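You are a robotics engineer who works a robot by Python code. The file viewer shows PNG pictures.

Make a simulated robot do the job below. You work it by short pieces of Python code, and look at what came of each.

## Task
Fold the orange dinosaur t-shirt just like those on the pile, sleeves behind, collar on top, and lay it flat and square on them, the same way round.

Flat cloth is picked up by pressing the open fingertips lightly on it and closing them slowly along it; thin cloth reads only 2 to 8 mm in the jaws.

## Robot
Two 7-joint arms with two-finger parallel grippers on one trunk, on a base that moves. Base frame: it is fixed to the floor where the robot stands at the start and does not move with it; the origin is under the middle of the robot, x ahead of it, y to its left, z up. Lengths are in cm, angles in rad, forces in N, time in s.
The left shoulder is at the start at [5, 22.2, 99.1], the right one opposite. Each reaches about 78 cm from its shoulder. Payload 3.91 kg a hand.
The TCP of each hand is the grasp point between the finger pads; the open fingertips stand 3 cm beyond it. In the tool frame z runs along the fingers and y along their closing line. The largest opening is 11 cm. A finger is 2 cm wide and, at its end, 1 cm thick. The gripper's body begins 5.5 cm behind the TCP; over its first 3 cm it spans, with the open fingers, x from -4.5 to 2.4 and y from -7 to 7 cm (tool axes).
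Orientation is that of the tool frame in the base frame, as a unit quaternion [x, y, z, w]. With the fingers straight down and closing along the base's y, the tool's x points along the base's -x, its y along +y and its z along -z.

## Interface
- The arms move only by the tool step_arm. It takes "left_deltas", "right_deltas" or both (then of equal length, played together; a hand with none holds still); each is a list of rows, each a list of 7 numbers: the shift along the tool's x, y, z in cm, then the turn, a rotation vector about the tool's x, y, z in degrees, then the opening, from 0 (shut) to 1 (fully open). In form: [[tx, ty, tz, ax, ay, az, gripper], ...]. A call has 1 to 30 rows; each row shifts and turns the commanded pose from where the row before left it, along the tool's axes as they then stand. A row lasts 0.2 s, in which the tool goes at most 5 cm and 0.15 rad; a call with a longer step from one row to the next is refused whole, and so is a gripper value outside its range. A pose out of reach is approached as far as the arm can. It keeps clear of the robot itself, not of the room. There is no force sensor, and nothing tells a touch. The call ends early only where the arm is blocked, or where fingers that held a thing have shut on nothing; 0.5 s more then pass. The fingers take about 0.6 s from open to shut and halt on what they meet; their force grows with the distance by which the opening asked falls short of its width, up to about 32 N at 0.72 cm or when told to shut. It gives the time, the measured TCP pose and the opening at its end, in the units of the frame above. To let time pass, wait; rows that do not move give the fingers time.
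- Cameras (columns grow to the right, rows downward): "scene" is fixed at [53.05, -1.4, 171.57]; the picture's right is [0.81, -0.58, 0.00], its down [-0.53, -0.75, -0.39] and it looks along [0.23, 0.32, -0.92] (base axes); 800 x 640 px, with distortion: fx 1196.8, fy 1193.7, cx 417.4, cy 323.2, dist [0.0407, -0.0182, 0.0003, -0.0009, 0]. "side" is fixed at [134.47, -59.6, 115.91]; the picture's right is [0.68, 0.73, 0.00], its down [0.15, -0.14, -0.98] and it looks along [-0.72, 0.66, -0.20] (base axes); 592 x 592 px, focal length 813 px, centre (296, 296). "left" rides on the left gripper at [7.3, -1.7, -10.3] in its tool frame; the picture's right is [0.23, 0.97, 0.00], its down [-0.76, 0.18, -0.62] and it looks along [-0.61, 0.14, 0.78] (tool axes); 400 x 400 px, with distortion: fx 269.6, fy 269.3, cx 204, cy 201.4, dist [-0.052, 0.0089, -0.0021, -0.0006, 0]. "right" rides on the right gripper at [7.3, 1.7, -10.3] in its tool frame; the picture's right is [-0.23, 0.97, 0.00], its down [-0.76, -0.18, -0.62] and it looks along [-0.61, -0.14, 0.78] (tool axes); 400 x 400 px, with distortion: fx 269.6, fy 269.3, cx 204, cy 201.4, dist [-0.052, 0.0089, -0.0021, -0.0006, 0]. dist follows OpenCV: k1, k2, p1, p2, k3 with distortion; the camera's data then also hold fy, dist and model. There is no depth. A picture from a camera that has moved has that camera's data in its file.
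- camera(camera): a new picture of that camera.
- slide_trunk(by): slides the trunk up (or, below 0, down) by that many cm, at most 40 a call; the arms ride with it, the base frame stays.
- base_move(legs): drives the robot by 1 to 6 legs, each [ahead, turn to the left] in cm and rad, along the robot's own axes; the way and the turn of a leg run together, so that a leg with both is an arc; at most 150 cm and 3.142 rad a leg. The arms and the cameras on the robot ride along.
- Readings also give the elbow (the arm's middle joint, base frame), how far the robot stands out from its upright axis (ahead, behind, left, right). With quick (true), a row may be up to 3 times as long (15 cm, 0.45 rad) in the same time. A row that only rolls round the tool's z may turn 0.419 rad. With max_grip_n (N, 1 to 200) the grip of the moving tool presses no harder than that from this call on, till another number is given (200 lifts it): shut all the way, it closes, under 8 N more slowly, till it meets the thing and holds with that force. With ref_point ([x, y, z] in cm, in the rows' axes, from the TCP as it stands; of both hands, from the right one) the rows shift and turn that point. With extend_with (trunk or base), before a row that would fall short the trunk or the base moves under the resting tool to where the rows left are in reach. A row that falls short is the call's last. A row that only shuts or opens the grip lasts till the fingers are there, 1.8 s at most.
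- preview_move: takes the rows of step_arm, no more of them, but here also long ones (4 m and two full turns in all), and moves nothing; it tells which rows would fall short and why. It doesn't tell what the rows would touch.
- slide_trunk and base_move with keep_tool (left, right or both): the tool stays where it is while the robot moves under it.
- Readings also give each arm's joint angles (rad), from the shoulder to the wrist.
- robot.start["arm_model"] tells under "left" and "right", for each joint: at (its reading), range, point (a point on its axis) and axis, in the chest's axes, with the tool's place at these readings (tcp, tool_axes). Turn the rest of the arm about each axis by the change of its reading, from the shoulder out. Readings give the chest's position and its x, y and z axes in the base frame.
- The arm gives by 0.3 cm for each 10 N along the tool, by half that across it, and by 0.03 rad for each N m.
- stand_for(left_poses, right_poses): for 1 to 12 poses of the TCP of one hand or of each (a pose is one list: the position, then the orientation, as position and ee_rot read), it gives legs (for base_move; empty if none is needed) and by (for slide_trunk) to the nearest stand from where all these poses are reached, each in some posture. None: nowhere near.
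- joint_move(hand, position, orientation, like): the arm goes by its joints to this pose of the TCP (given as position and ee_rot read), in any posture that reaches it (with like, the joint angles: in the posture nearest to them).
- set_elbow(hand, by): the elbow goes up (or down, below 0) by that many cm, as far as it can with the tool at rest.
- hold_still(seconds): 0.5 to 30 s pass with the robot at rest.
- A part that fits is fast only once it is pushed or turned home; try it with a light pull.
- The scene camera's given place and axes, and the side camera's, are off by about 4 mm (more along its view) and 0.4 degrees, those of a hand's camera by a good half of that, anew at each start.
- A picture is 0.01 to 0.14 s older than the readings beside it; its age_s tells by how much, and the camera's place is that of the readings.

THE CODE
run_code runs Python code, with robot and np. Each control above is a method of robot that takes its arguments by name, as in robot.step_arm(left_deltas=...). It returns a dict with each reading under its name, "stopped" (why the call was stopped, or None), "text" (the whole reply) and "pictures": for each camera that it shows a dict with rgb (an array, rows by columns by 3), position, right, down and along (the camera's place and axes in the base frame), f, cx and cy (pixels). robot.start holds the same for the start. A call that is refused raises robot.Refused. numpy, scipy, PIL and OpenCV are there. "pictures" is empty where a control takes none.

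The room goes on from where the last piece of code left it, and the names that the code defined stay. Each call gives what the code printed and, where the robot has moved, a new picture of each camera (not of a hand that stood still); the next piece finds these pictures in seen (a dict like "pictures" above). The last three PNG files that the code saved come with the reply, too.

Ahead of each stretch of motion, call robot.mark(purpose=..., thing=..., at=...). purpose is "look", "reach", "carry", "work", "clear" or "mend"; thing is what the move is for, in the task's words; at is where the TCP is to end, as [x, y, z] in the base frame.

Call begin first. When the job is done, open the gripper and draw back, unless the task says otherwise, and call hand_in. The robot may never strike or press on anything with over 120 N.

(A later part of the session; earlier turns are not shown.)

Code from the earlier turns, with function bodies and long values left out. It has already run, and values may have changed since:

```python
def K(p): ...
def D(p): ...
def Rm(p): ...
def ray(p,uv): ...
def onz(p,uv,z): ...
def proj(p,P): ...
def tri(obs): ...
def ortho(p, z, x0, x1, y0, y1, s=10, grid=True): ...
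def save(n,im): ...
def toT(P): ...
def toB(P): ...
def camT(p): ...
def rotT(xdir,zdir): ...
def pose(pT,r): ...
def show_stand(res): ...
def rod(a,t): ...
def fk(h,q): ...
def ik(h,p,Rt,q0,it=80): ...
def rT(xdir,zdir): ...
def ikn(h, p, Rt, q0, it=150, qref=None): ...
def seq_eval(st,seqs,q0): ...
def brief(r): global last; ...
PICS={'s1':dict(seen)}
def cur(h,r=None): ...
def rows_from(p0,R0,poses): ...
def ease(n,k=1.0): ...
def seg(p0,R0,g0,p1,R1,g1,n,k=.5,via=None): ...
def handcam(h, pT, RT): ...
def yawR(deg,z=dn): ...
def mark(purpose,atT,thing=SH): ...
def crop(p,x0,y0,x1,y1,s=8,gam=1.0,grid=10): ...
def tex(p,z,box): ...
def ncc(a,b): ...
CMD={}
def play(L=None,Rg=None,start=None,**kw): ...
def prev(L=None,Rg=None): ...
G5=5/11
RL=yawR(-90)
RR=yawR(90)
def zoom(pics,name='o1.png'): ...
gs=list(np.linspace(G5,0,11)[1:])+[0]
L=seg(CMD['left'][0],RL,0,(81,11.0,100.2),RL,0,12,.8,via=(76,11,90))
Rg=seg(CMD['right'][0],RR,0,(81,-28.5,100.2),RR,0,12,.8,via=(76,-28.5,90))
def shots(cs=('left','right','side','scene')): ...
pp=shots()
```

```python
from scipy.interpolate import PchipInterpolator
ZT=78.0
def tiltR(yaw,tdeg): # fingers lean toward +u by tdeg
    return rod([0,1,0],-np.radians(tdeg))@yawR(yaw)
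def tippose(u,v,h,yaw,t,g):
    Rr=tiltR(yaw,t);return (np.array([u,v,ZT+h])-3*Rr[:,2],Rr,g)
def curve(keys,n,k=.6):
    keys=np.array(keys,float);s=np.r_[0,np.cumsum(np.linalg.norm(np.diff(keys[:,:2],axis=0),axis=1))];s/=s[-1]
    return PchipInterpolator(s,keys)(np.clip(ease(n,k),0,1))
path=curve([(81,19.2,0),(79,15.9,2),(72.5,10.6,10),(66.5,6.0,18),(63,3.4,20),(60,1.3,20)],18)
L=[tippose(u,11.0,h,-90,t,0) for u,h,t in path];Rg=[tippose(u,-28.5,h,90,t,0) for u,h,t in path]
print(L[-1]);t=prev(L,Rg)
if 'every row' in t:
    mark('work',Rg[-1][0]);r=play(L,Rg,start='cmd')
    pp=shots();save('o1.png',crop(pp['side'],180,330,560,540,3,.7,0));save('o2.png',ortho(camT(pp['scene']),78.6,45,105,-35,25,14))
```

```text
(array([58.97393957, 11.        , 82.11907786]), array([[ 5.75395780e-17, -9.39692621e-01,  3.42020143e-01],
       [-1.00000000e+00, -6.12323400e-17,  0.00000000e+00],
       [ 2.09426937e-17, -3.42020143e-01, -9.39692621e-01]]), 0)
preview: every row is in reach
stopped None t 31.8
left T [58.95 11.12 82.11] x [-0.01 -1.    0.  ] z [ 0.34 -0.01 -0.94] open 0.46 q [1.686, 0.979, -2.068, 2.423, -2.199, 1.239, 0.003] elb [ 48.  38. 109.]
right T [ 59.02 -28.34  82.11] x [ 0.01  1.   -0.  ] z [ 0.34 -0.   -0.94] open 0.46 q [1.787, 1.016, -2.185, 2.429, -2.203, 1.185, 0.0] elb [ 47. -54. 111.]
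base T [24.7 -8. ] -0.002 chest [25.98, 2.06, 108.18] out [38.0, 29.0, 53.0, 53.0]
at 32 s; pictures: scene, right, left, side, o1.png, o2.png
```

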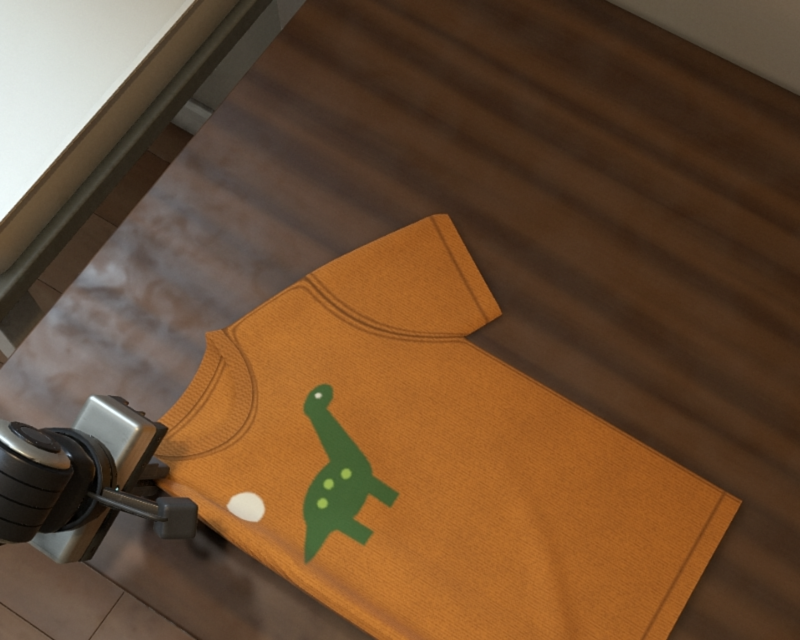

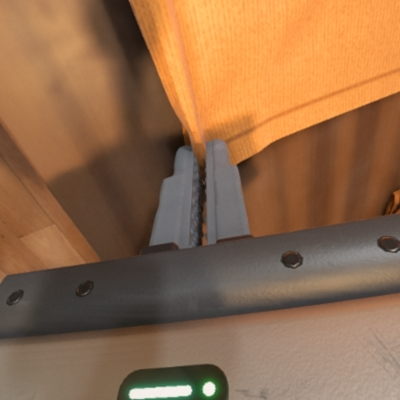

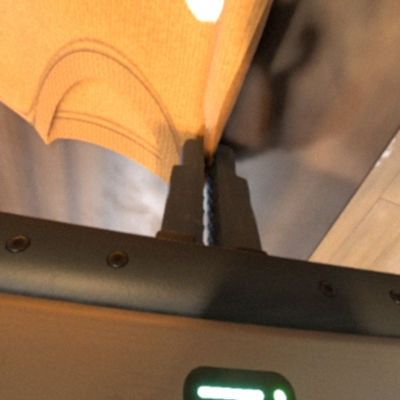

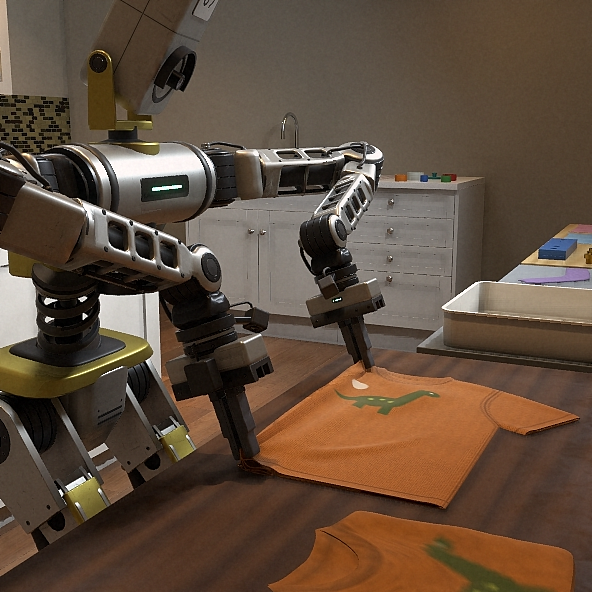

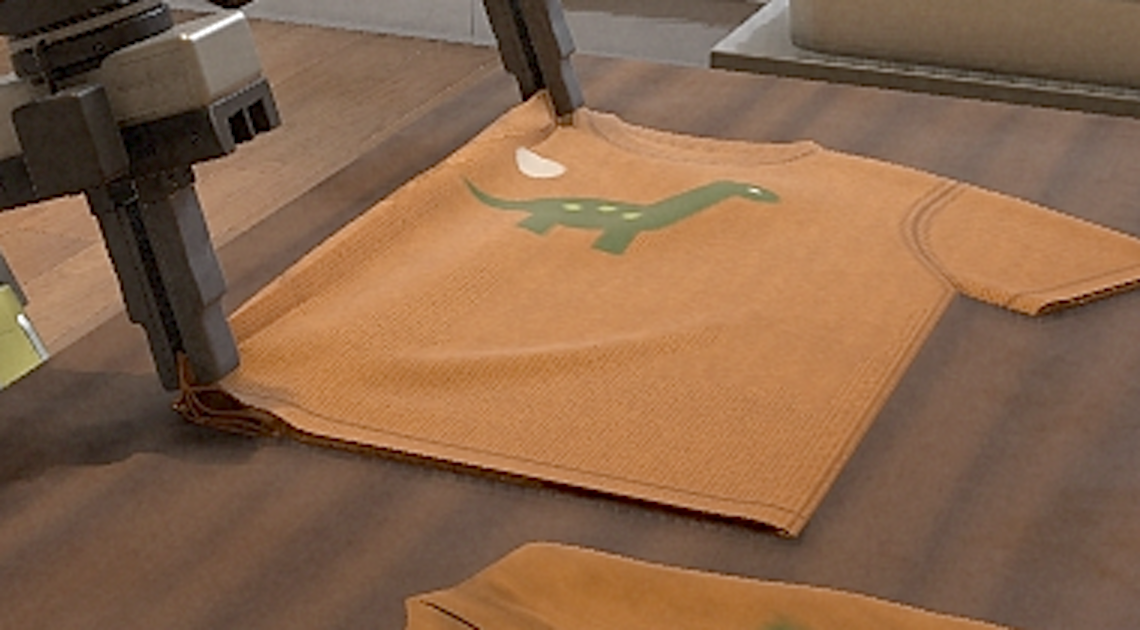

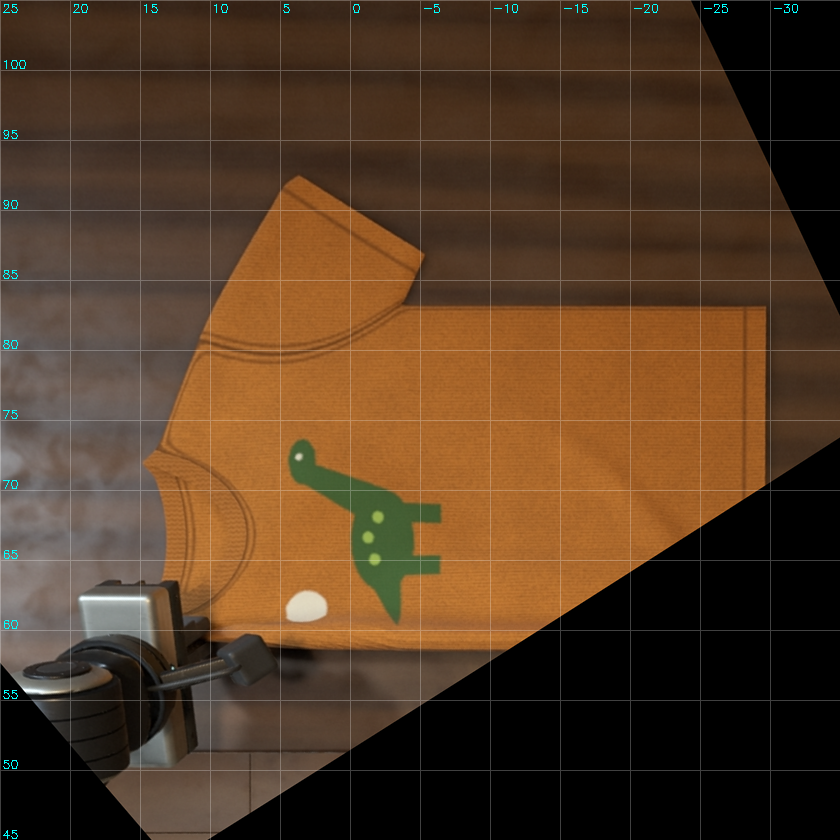

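```python
keys=[(60,1.45,20,1.6),(59.8,1.8,20,3.0),(59.2,3.0,19,4.2),(59.3,4.8,17,5),(61.5,6.2,14,5),(65,6.6,10,5),(68.7,6.4,6,5),(72,5.7,3,5),(74.4,4.7,1,5),(75.5,3.8,0,5)]
L=[tippose(u,11.0,h,-90,t,g/11) for u,h,t,g in keys];Rg=[tippose(u,-28.4,h,90,t,g/11) for u,h,t,g in keys]
mark('clear',Rg[-1][0]);r=play(L,Rg,start='cmd')
pp=shots();save('o1.png',crop(pp['side'],180,330,560,540,3,.7,0));save('o2.png',ortho(camT(pp['scene']),78.6,45,105,-35,25,14))
```

```text
stopped None t 35.0
left T [75.43 11.04 84.78] x [-0.01 -1.    0.01] z [-0.   -0.01 -1.  ] open 4.97 q [1.698, 0.623, -1.909, 1.478, -1.431, 1.314, -0.761] elb [ 55.  30. 111.]
right T [ 75.52 -28.33  84.8 ] x [ 0.  1. -0.] z [-0. -0. -1.] open 4.97 q [1.765, 0.637, -2.014, 1.482, -1.381, 1.267, -0.787] elb [ 55. -46. 112.]
base T [24.7 -8. ] -0.004 chest [25.96, 2.05, 108.16] out [56.0, 29.0, 45.0, 46.0]
at 35 s; pictures: scene, right, left, side, o1.png, o2.png
```

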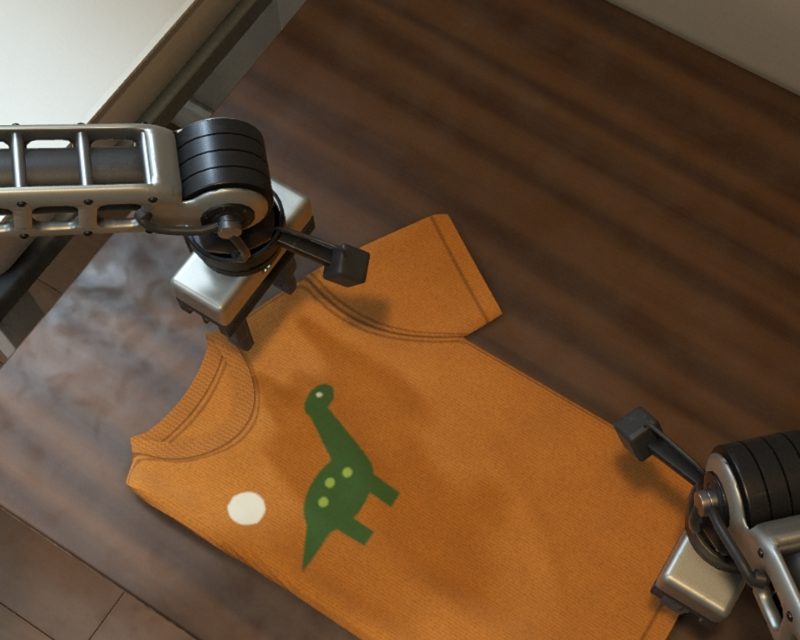

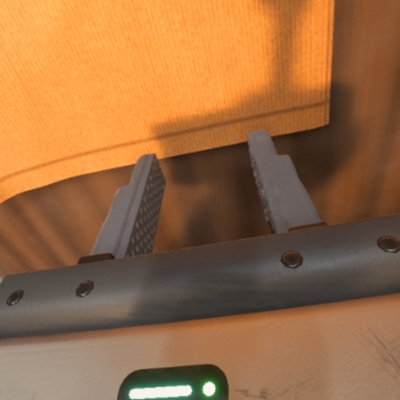

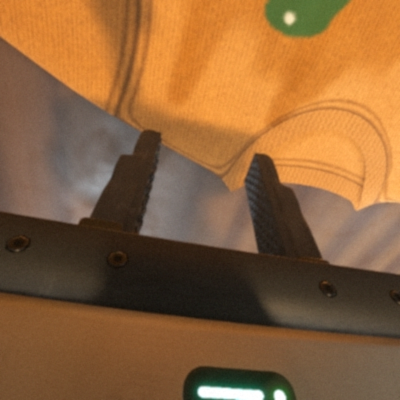

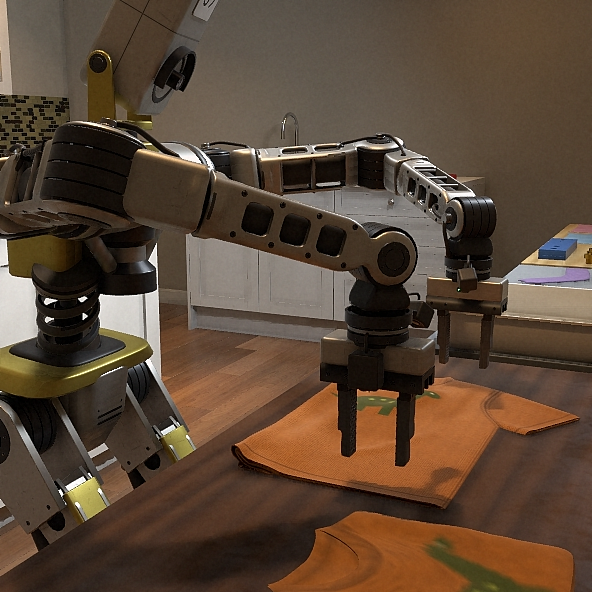

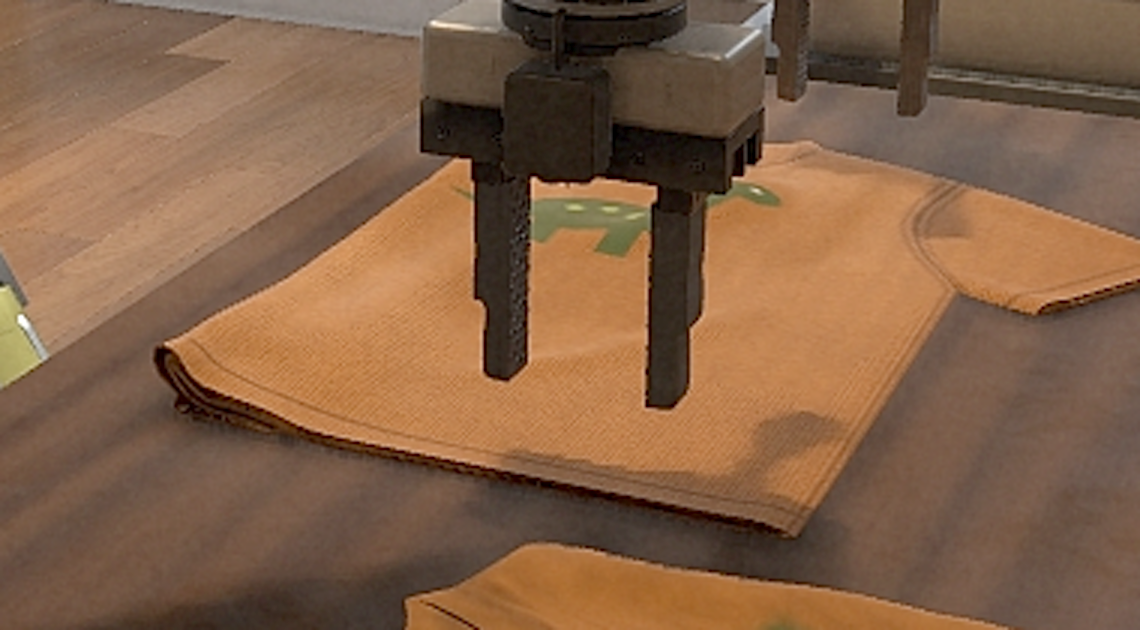

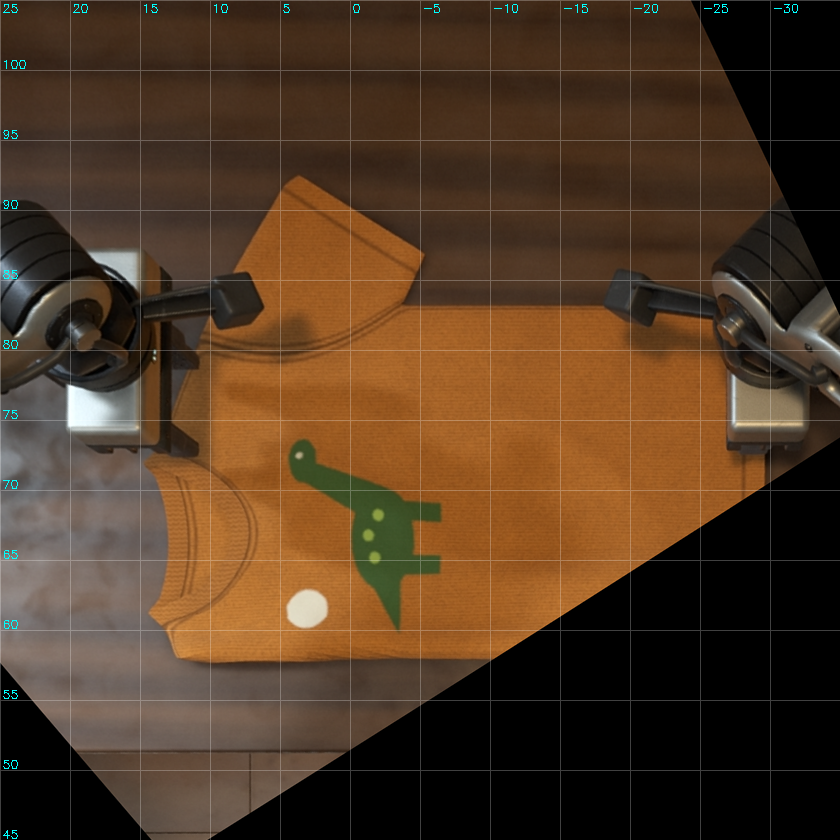

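```python
PICS['f1']=pp
def avg(c,n=4):
    ps=[robot.camera(camera=c)['pictures'][c] for _ in range(n)]
    q=dict(ps[0]);q['rgb']=np.mean([p['rgb'] for p in ps],0).round().astype(np.uint8);return q
sa=avg('side')
save('o1.png',crop(sa,222,425,342,500,10,.55))
for nm,px in dict(apex=(233,447),knee=(239,466),tip=(272,473),hemfar=(445,508)).items():
    c=camT(sa);d=ray(c,px)[0];o=c['position'];print(nm,np.round(o+d*(-30.0-o[1])/d[1],1))
```

```text
apex [ 58.7 -30.   80.7]
knee [ 59.5 -30.   78.6]
tip [ 63.7 -30.   78.5]
hemfar [ 83.3 -30.   78.4]
at 35 s; pictures: o1.png
```

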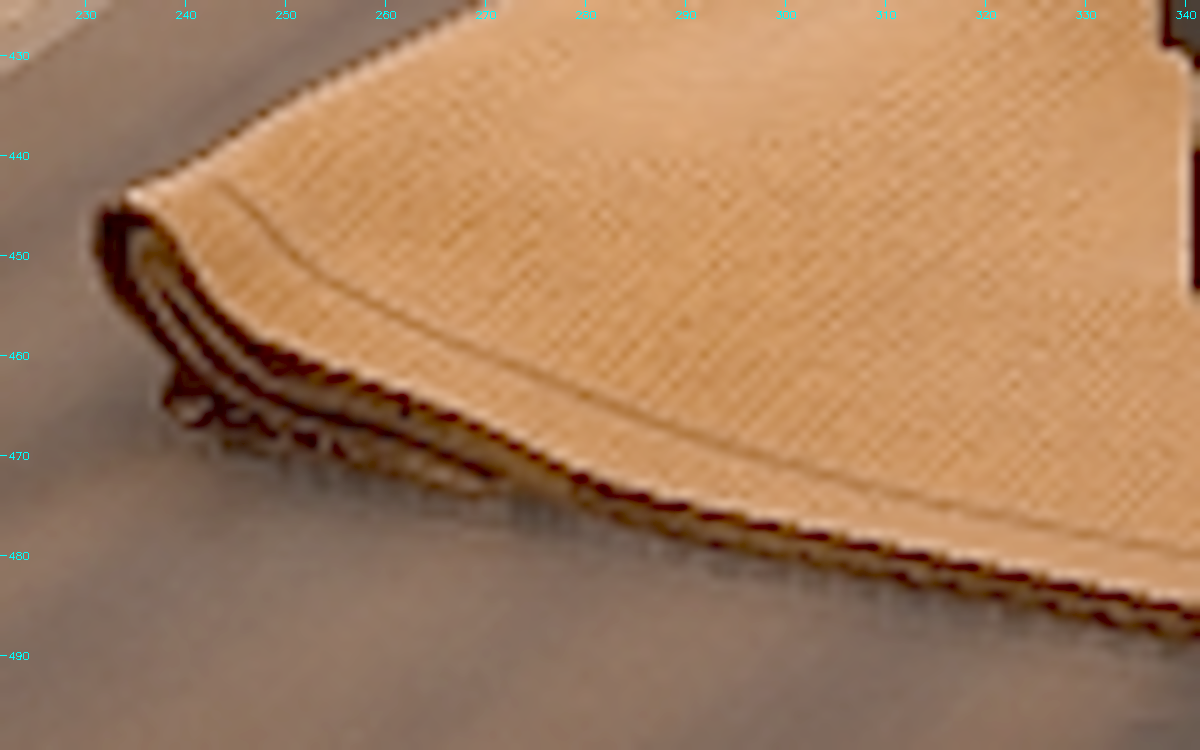

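```python
save('o1.png',np.hstack([ortho(camT(pp['left']),78.5,58,90,0,20,20),ortho(camT(pp['right']),78.4,58,90,-35,-15,20),ortho(camT(pp['scene']),78.7,58,90,0,20,20)]))
```

```text
at 35 s; pictures: o1.png
```

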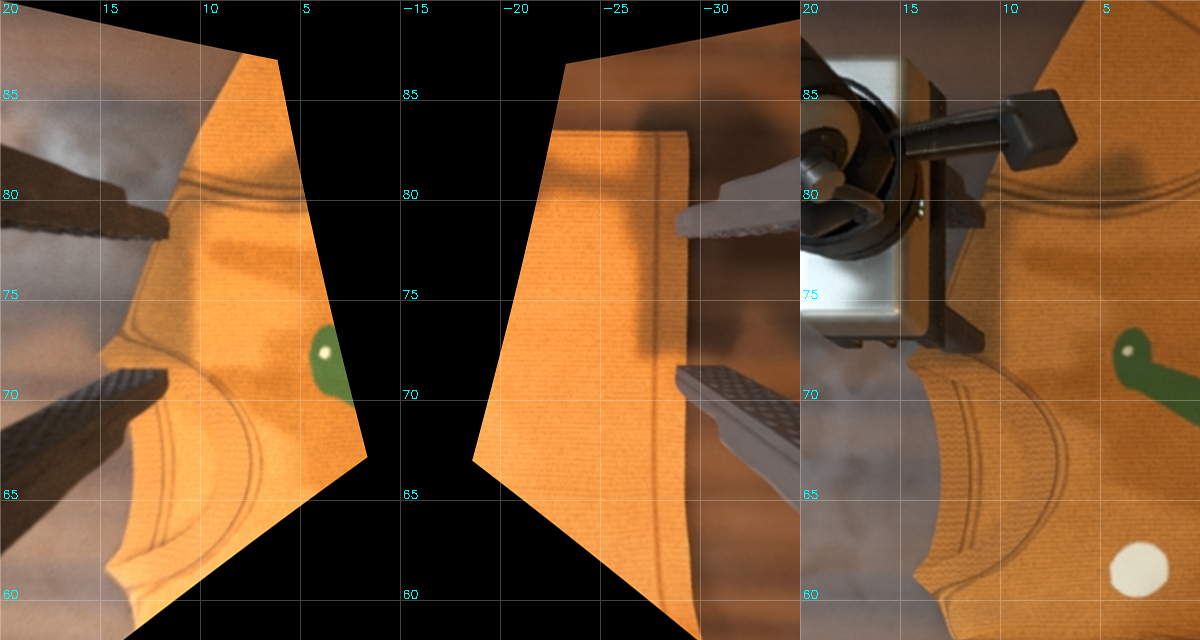

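```python
mark('reach',(75.8,-28.0,81.2))
L=seg(CMD['left'][0],RL,G5,(75.8,10.9,81.03),RL,G5,6,1,via=(75.8,10.9,83));Rg=seg(CMD['right'][0],RR,G5,(75.8,-28.0,81.05),RR,G5,6,1,via=(75.8,-28.0,83))
r=play(L,Rg,start='cmd')
if all(81.1<cur(h)[0][2]<81.5 for h in('left','right')):
    mark('work',(73.6,-28.0,81.2))
    ws=np.linspace(5,0.5,11)[1:]
    L=[((75.8-(5-w)/2,10.9,81.03),RL,w/11) for w in ws];Rg=[((75.8-(5-w)/2,-28.0,81.05),RR,w/11) for w in ws]
    L.append((L[-1][0],RL,0));Rg.append((Rg[-1][0],RR,0))
    r=play(L,Rg,start='cmd')
pp=shots();save('o1.png',crop(pp['side'],220,400,440,520,5,.6));save('o2.png',ortho(camT(pp['scene']),78.6,45,105,-35,25,14))
```

```text
stopped None t 36.6
left T [75.77 10.89 81.24] x [-0.   -1.    0.01] z [-0.   -0.01 -1.  ] open 4.97 q [1.627, 0.597, -1.925, 1.433, -1.471, 1.251, -0.766] elb [ 56.  30. 109.]
right T [ 75.84 -28.01  81.28] x [ 0.    1.   -0.01] z [ 0.   -0.01 -1.  ] open 4.97 q [1.689, 0.606, -2.026, 1.438, -1.419, 1.204, -0.785] elb [ 55. -46. 110.]
base T [24.7 -8. ] -0.002 chest [25.92, 2.04, 108.18] out [57.0, 29.0, 45.0, 45.0]
stopped None t 44.0
left T [73.62 10.87 81.26] x [-0.   -1.    0.01] z [ 0.   -0.01 -1.  ] open 0.51 q [1.641, 0.648, -1.936, 1.552, -1.503, 1.243, -0.695] elb [ 55.  31. 109.]
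right T [ 73.7  -27.97  81.28] x [ 0.  1. -0.] z [ 0.01 -0.   -1.  ] open 0.35 q [1.709, 0.66, -2.037, 1.557, -1.452, 1.19, -0.717] elb [ 54. -47. 111.]
base T [24.7 -8. ] -0.002 chest [25.93, 2.05, 108.16] out [54.0, 29.0, 46.0, 46.0]
at 44 s; pictures: scene, right, left, side, o1.png, o2.png
```

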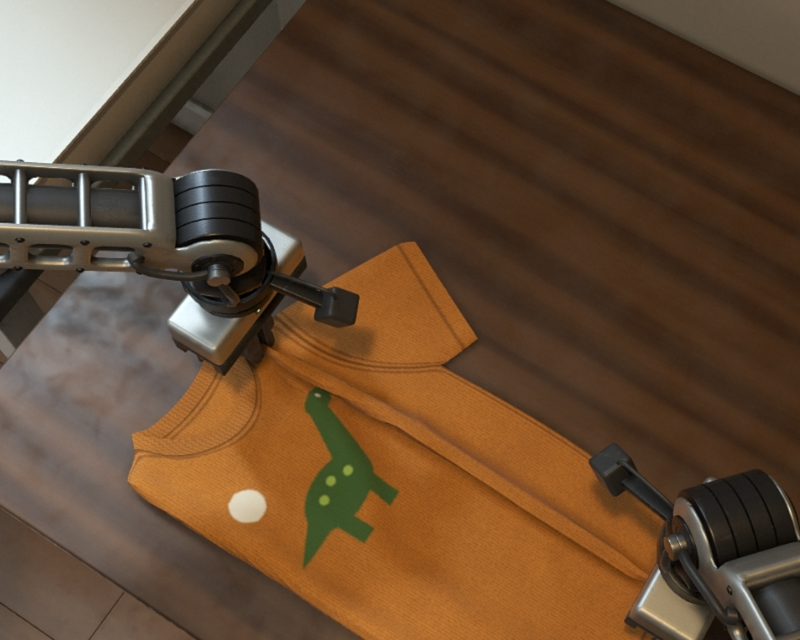

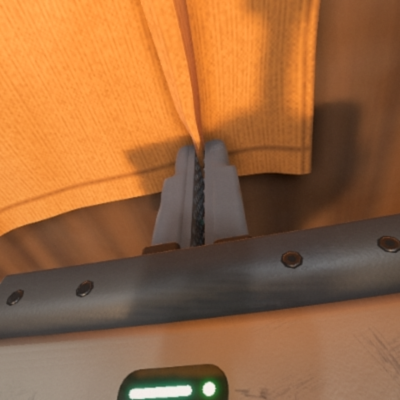

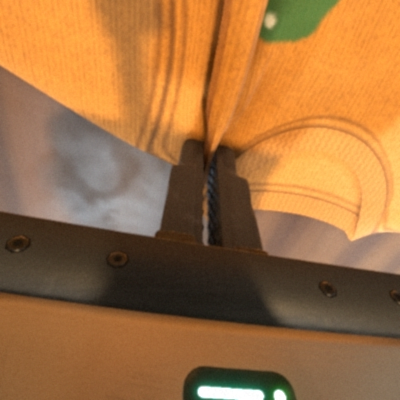

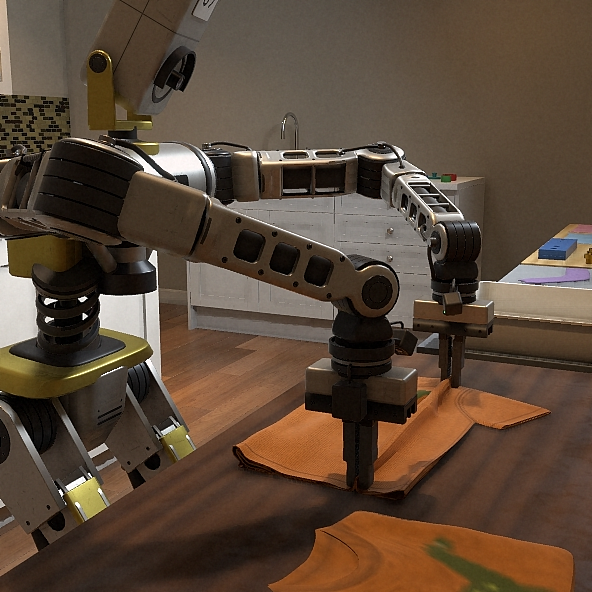

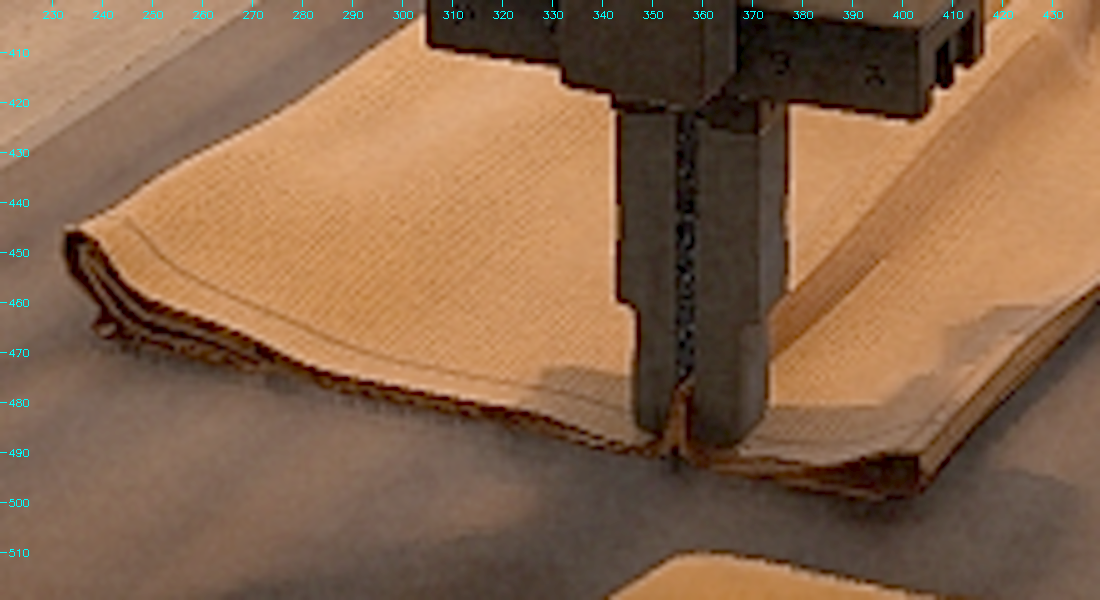

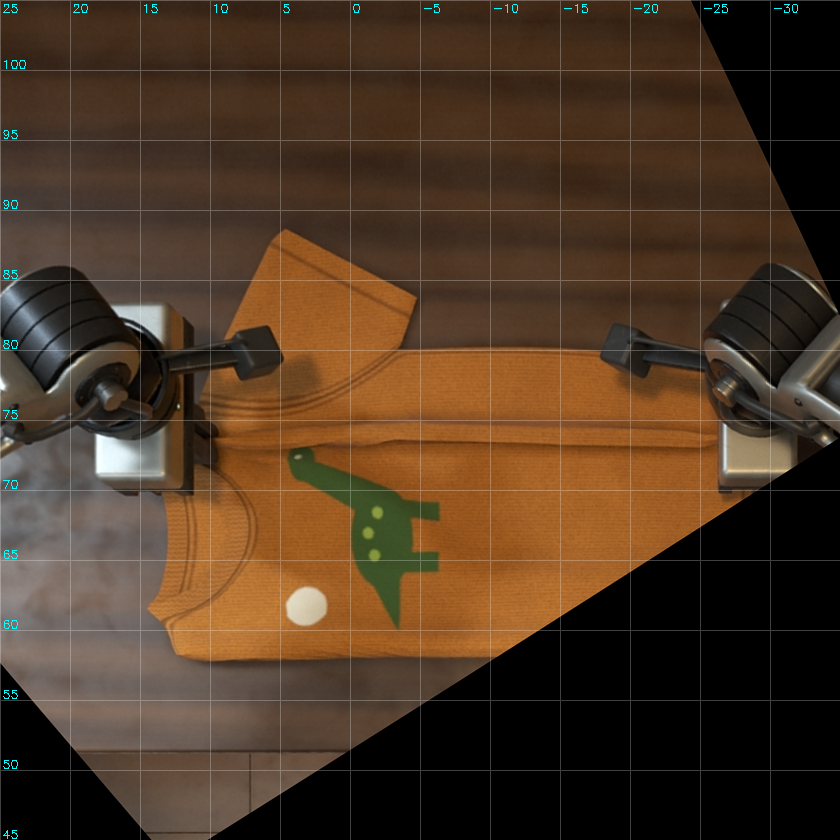

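```python
sa=avg('side',6);ra=avg('right',4)
save('o1.png',crop(sa,330,465,420,510,14,.5));save('o2.png',crop(ra,130,60,340,220,6,1))
save('o3.png',ortho(camT(ra),78.5,62,86,-32,-20,40))
```

```text
at 44 s; pictures: o1.png, o2.png, o3.png
```

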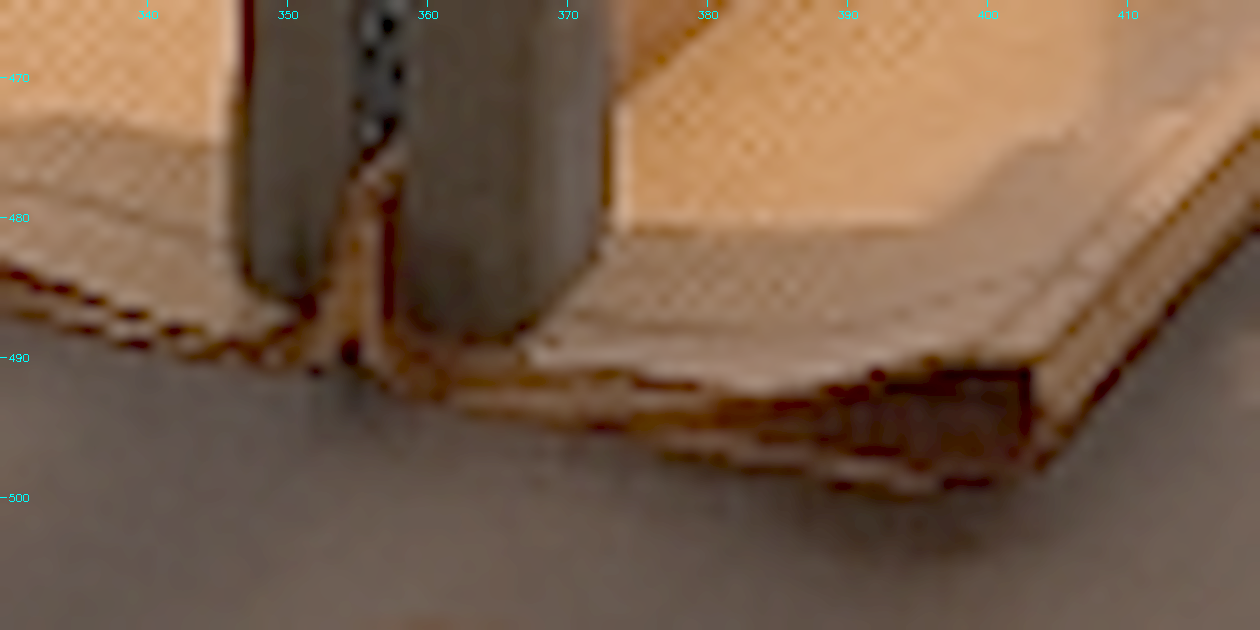

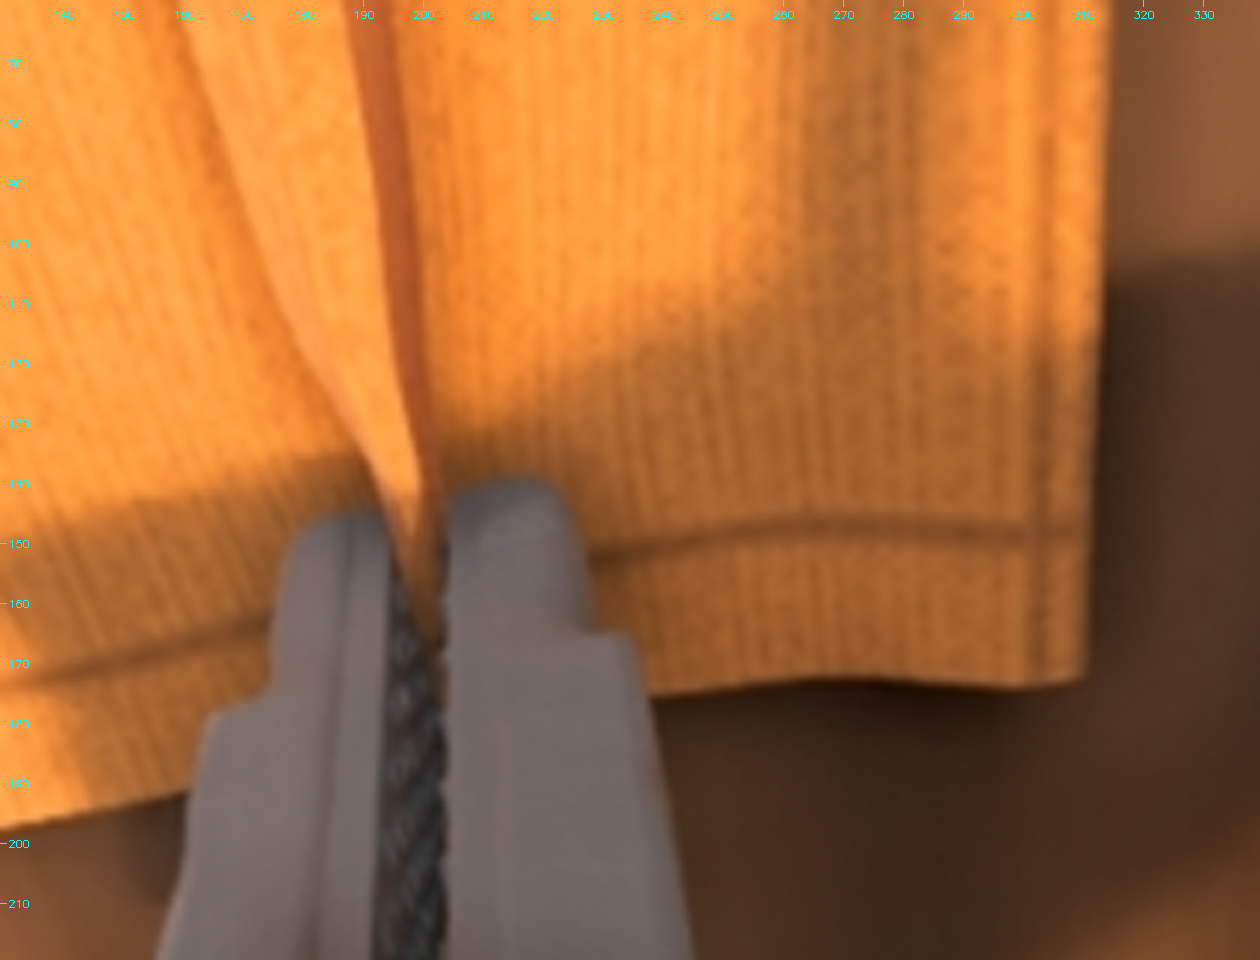

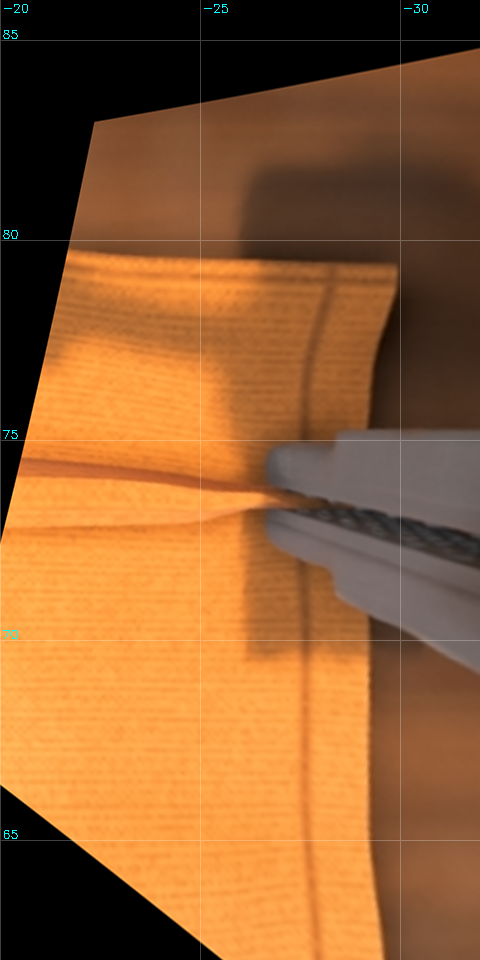

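```python
path=curve([(73.55,0.05,0),(72.7,2.2,0),(67.2,9.2,0),(61.3,14.6,0),(58.6,16.3,0)],14,.8)
n=len(path)
L=[tippose(u,10.9+.2*min(1,(i+1)/5),h,-90,t,0) for i,(u,h,t) in enumerate(path)];Rg=[tippose(u,-28.0-.2*min(1,(i+1)/5),h,90,t,0) for i,(u,h,t) in enumerate(path)]
mark('work',Rg[-1][0]);r=play(L,Rg,start='cmd')
pp=shots();sa=avg('side');save('o1.png',crop(sa,170,260,450,520,4,.6,20));save('o2.png',ortho(camT(pp['scene']),78.6,45,105,-35,25,14))
```

```text
stopped None t 47.3
left T [58.61 11.29 97.3 ] x [-0.   -1.    0.01] z [ 0.   -0.01 -1.  ] open 0.49 q [2.049, 0.96, -1.801, 2.204, -1.253, 1.539, -0.367] elb [ 47.  38. 116.]
right T [ 58.63 -28.01  97.29] x [ 0.  1. -0.] z [ 0. -0. -1.] open 0.32 q [2.143, 0.981, -1.908, 2.208, -1.236, 1.51, -0.403] elb [ 46. -54. 117.]
base T [24.7 -8. ] -0.002 chest [25.98, 2.07, 108.16] out [39.0, 29.0, 52.0, 52.0]
at 48 s; pictures: scene, right, left, side, o1.png, o2.png
```

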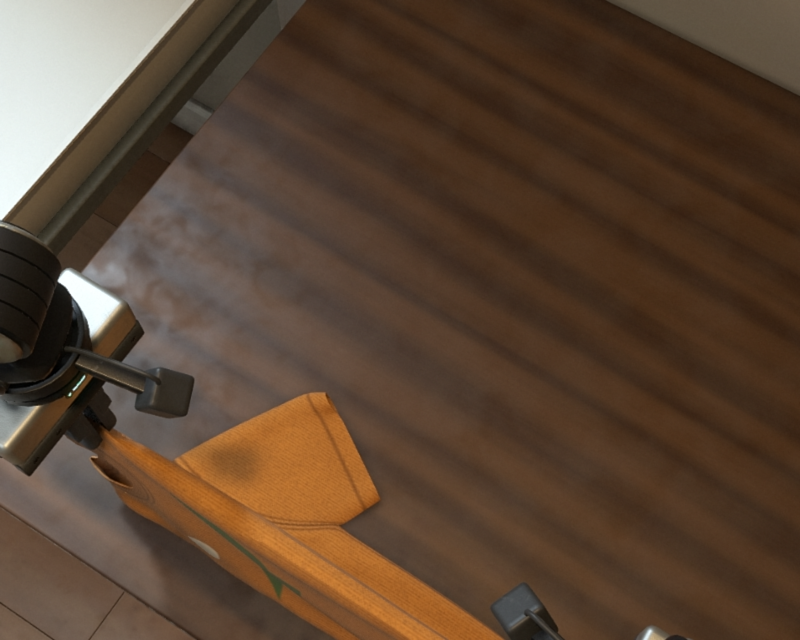

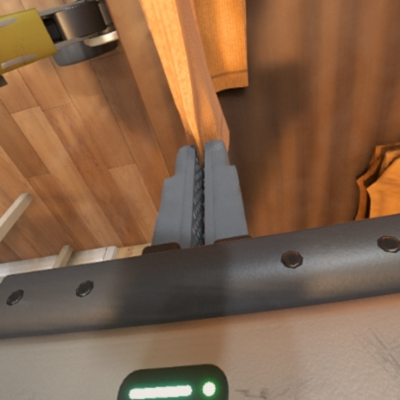

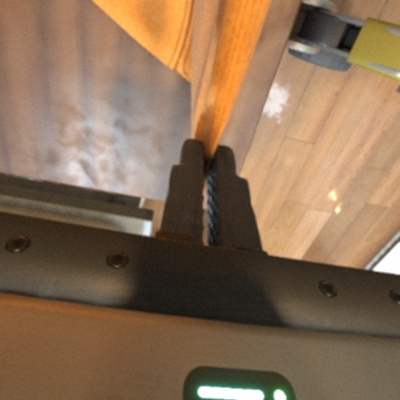

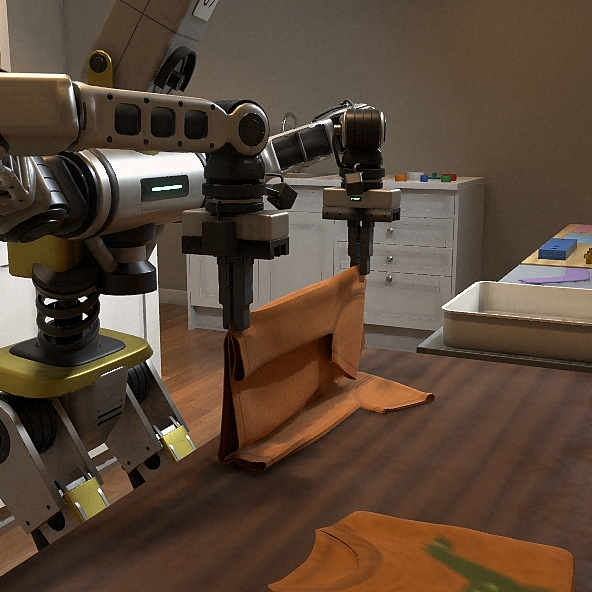

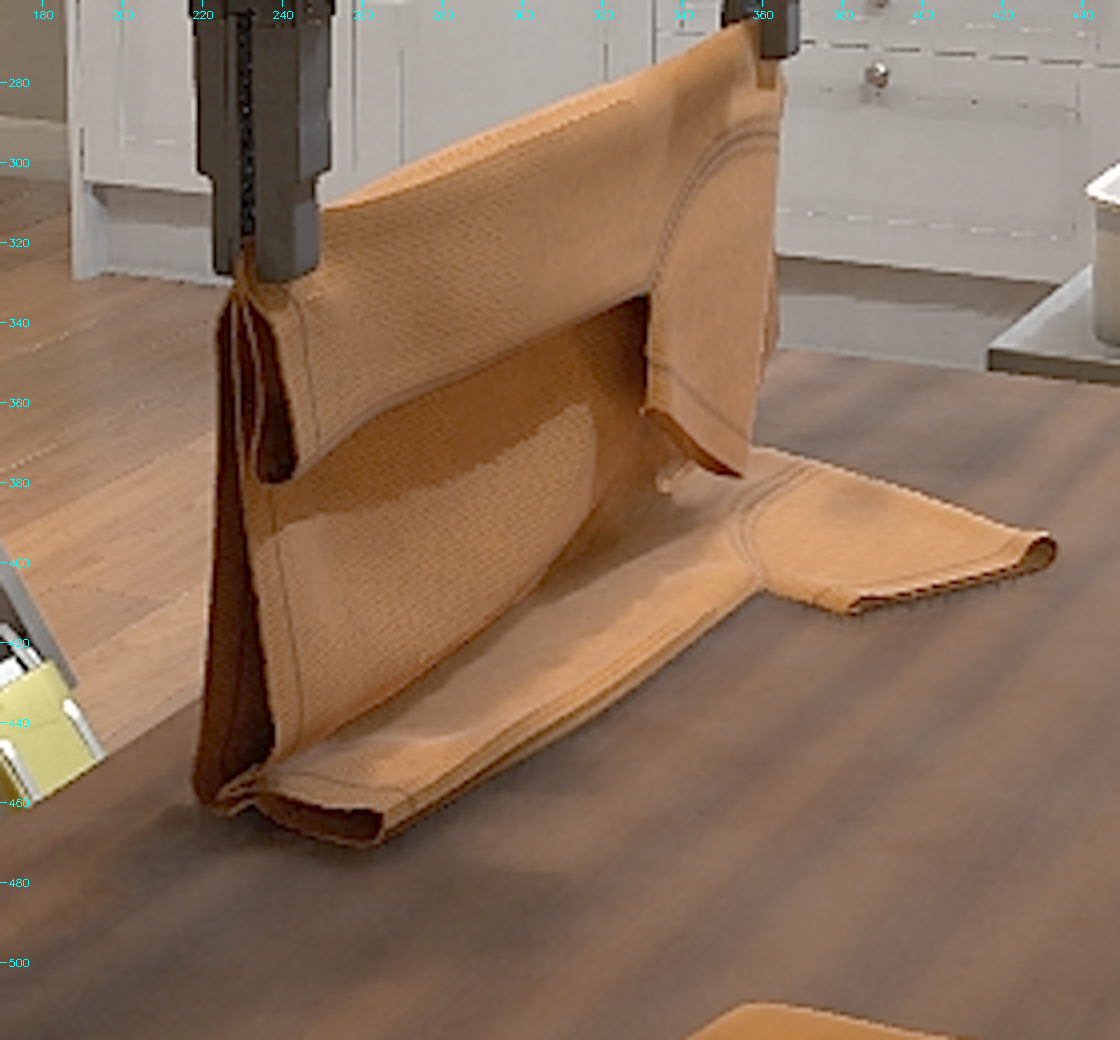

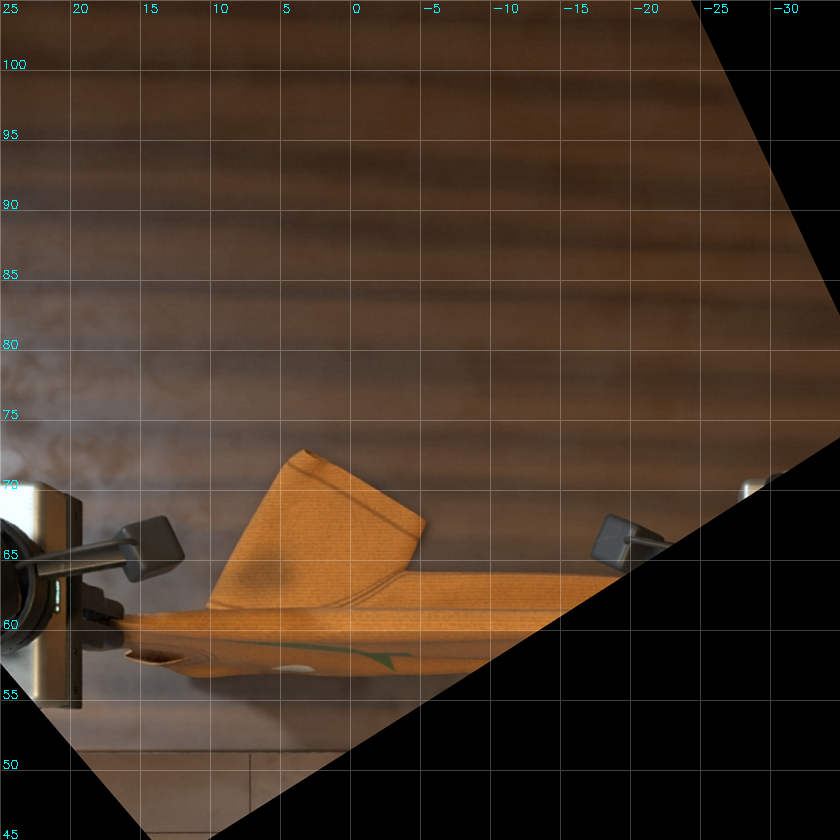

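```python
PICS['f2top']=dict(pp,side=sa)
path=curve([(58.6,16.3,0),(61.1,14.2,-6),(64.6,10.0,-18),(68.1,5.6,-27),(70.6,3.2,-28),(72.8,1.5,-28)],16,.7)
L=[tippose(u,11.1,h,-90,t,0) for u,h,t in path];Rg=[tippose(u,-28.2,h,90,t,0) for u,h,t in path]
t=prev(L,Rg)
if 'every row' in t:
    mark('work',Rg[-1][0]);r=play(L,Rg,start='cmd')
    pp=shots();sa=avg('side');save('o1.png',crop(sa,200,350,480,520,4,.6,20));save('o2.png',ortho(camT(pp['scene']),79.2,45,90,-35,25,16))
```

```text
preview: every row is in reach
stopped None t 51.8
left T [74.18 11.1  82.18] x [-0.01 -1.    0.01] z [-0.47 -0.   -0.88] open 0.49 q [1.539, 0.372, -1.895, 0.925, -1.143, 1.712, -1.066] elb [ 58.  23. 107.]
right T [ 74.19 -28.15  82.18] x [ 0.01  1.   -0.  ] z [-0.46  0.   -0.89] open 0.32 q [1.583, 0.393, -1.993, 0.944, -1.077, 1.672, -1.086] elb [ 58. -40. 108.]
base T [24.7 -8. ] -0.004 chest [25.97, 2.06, 108.21] out [64.0, 29.0, 38.0, 39.0]
at 52 s; pictures: scene, right, left, side, o1.png, o2.png
```

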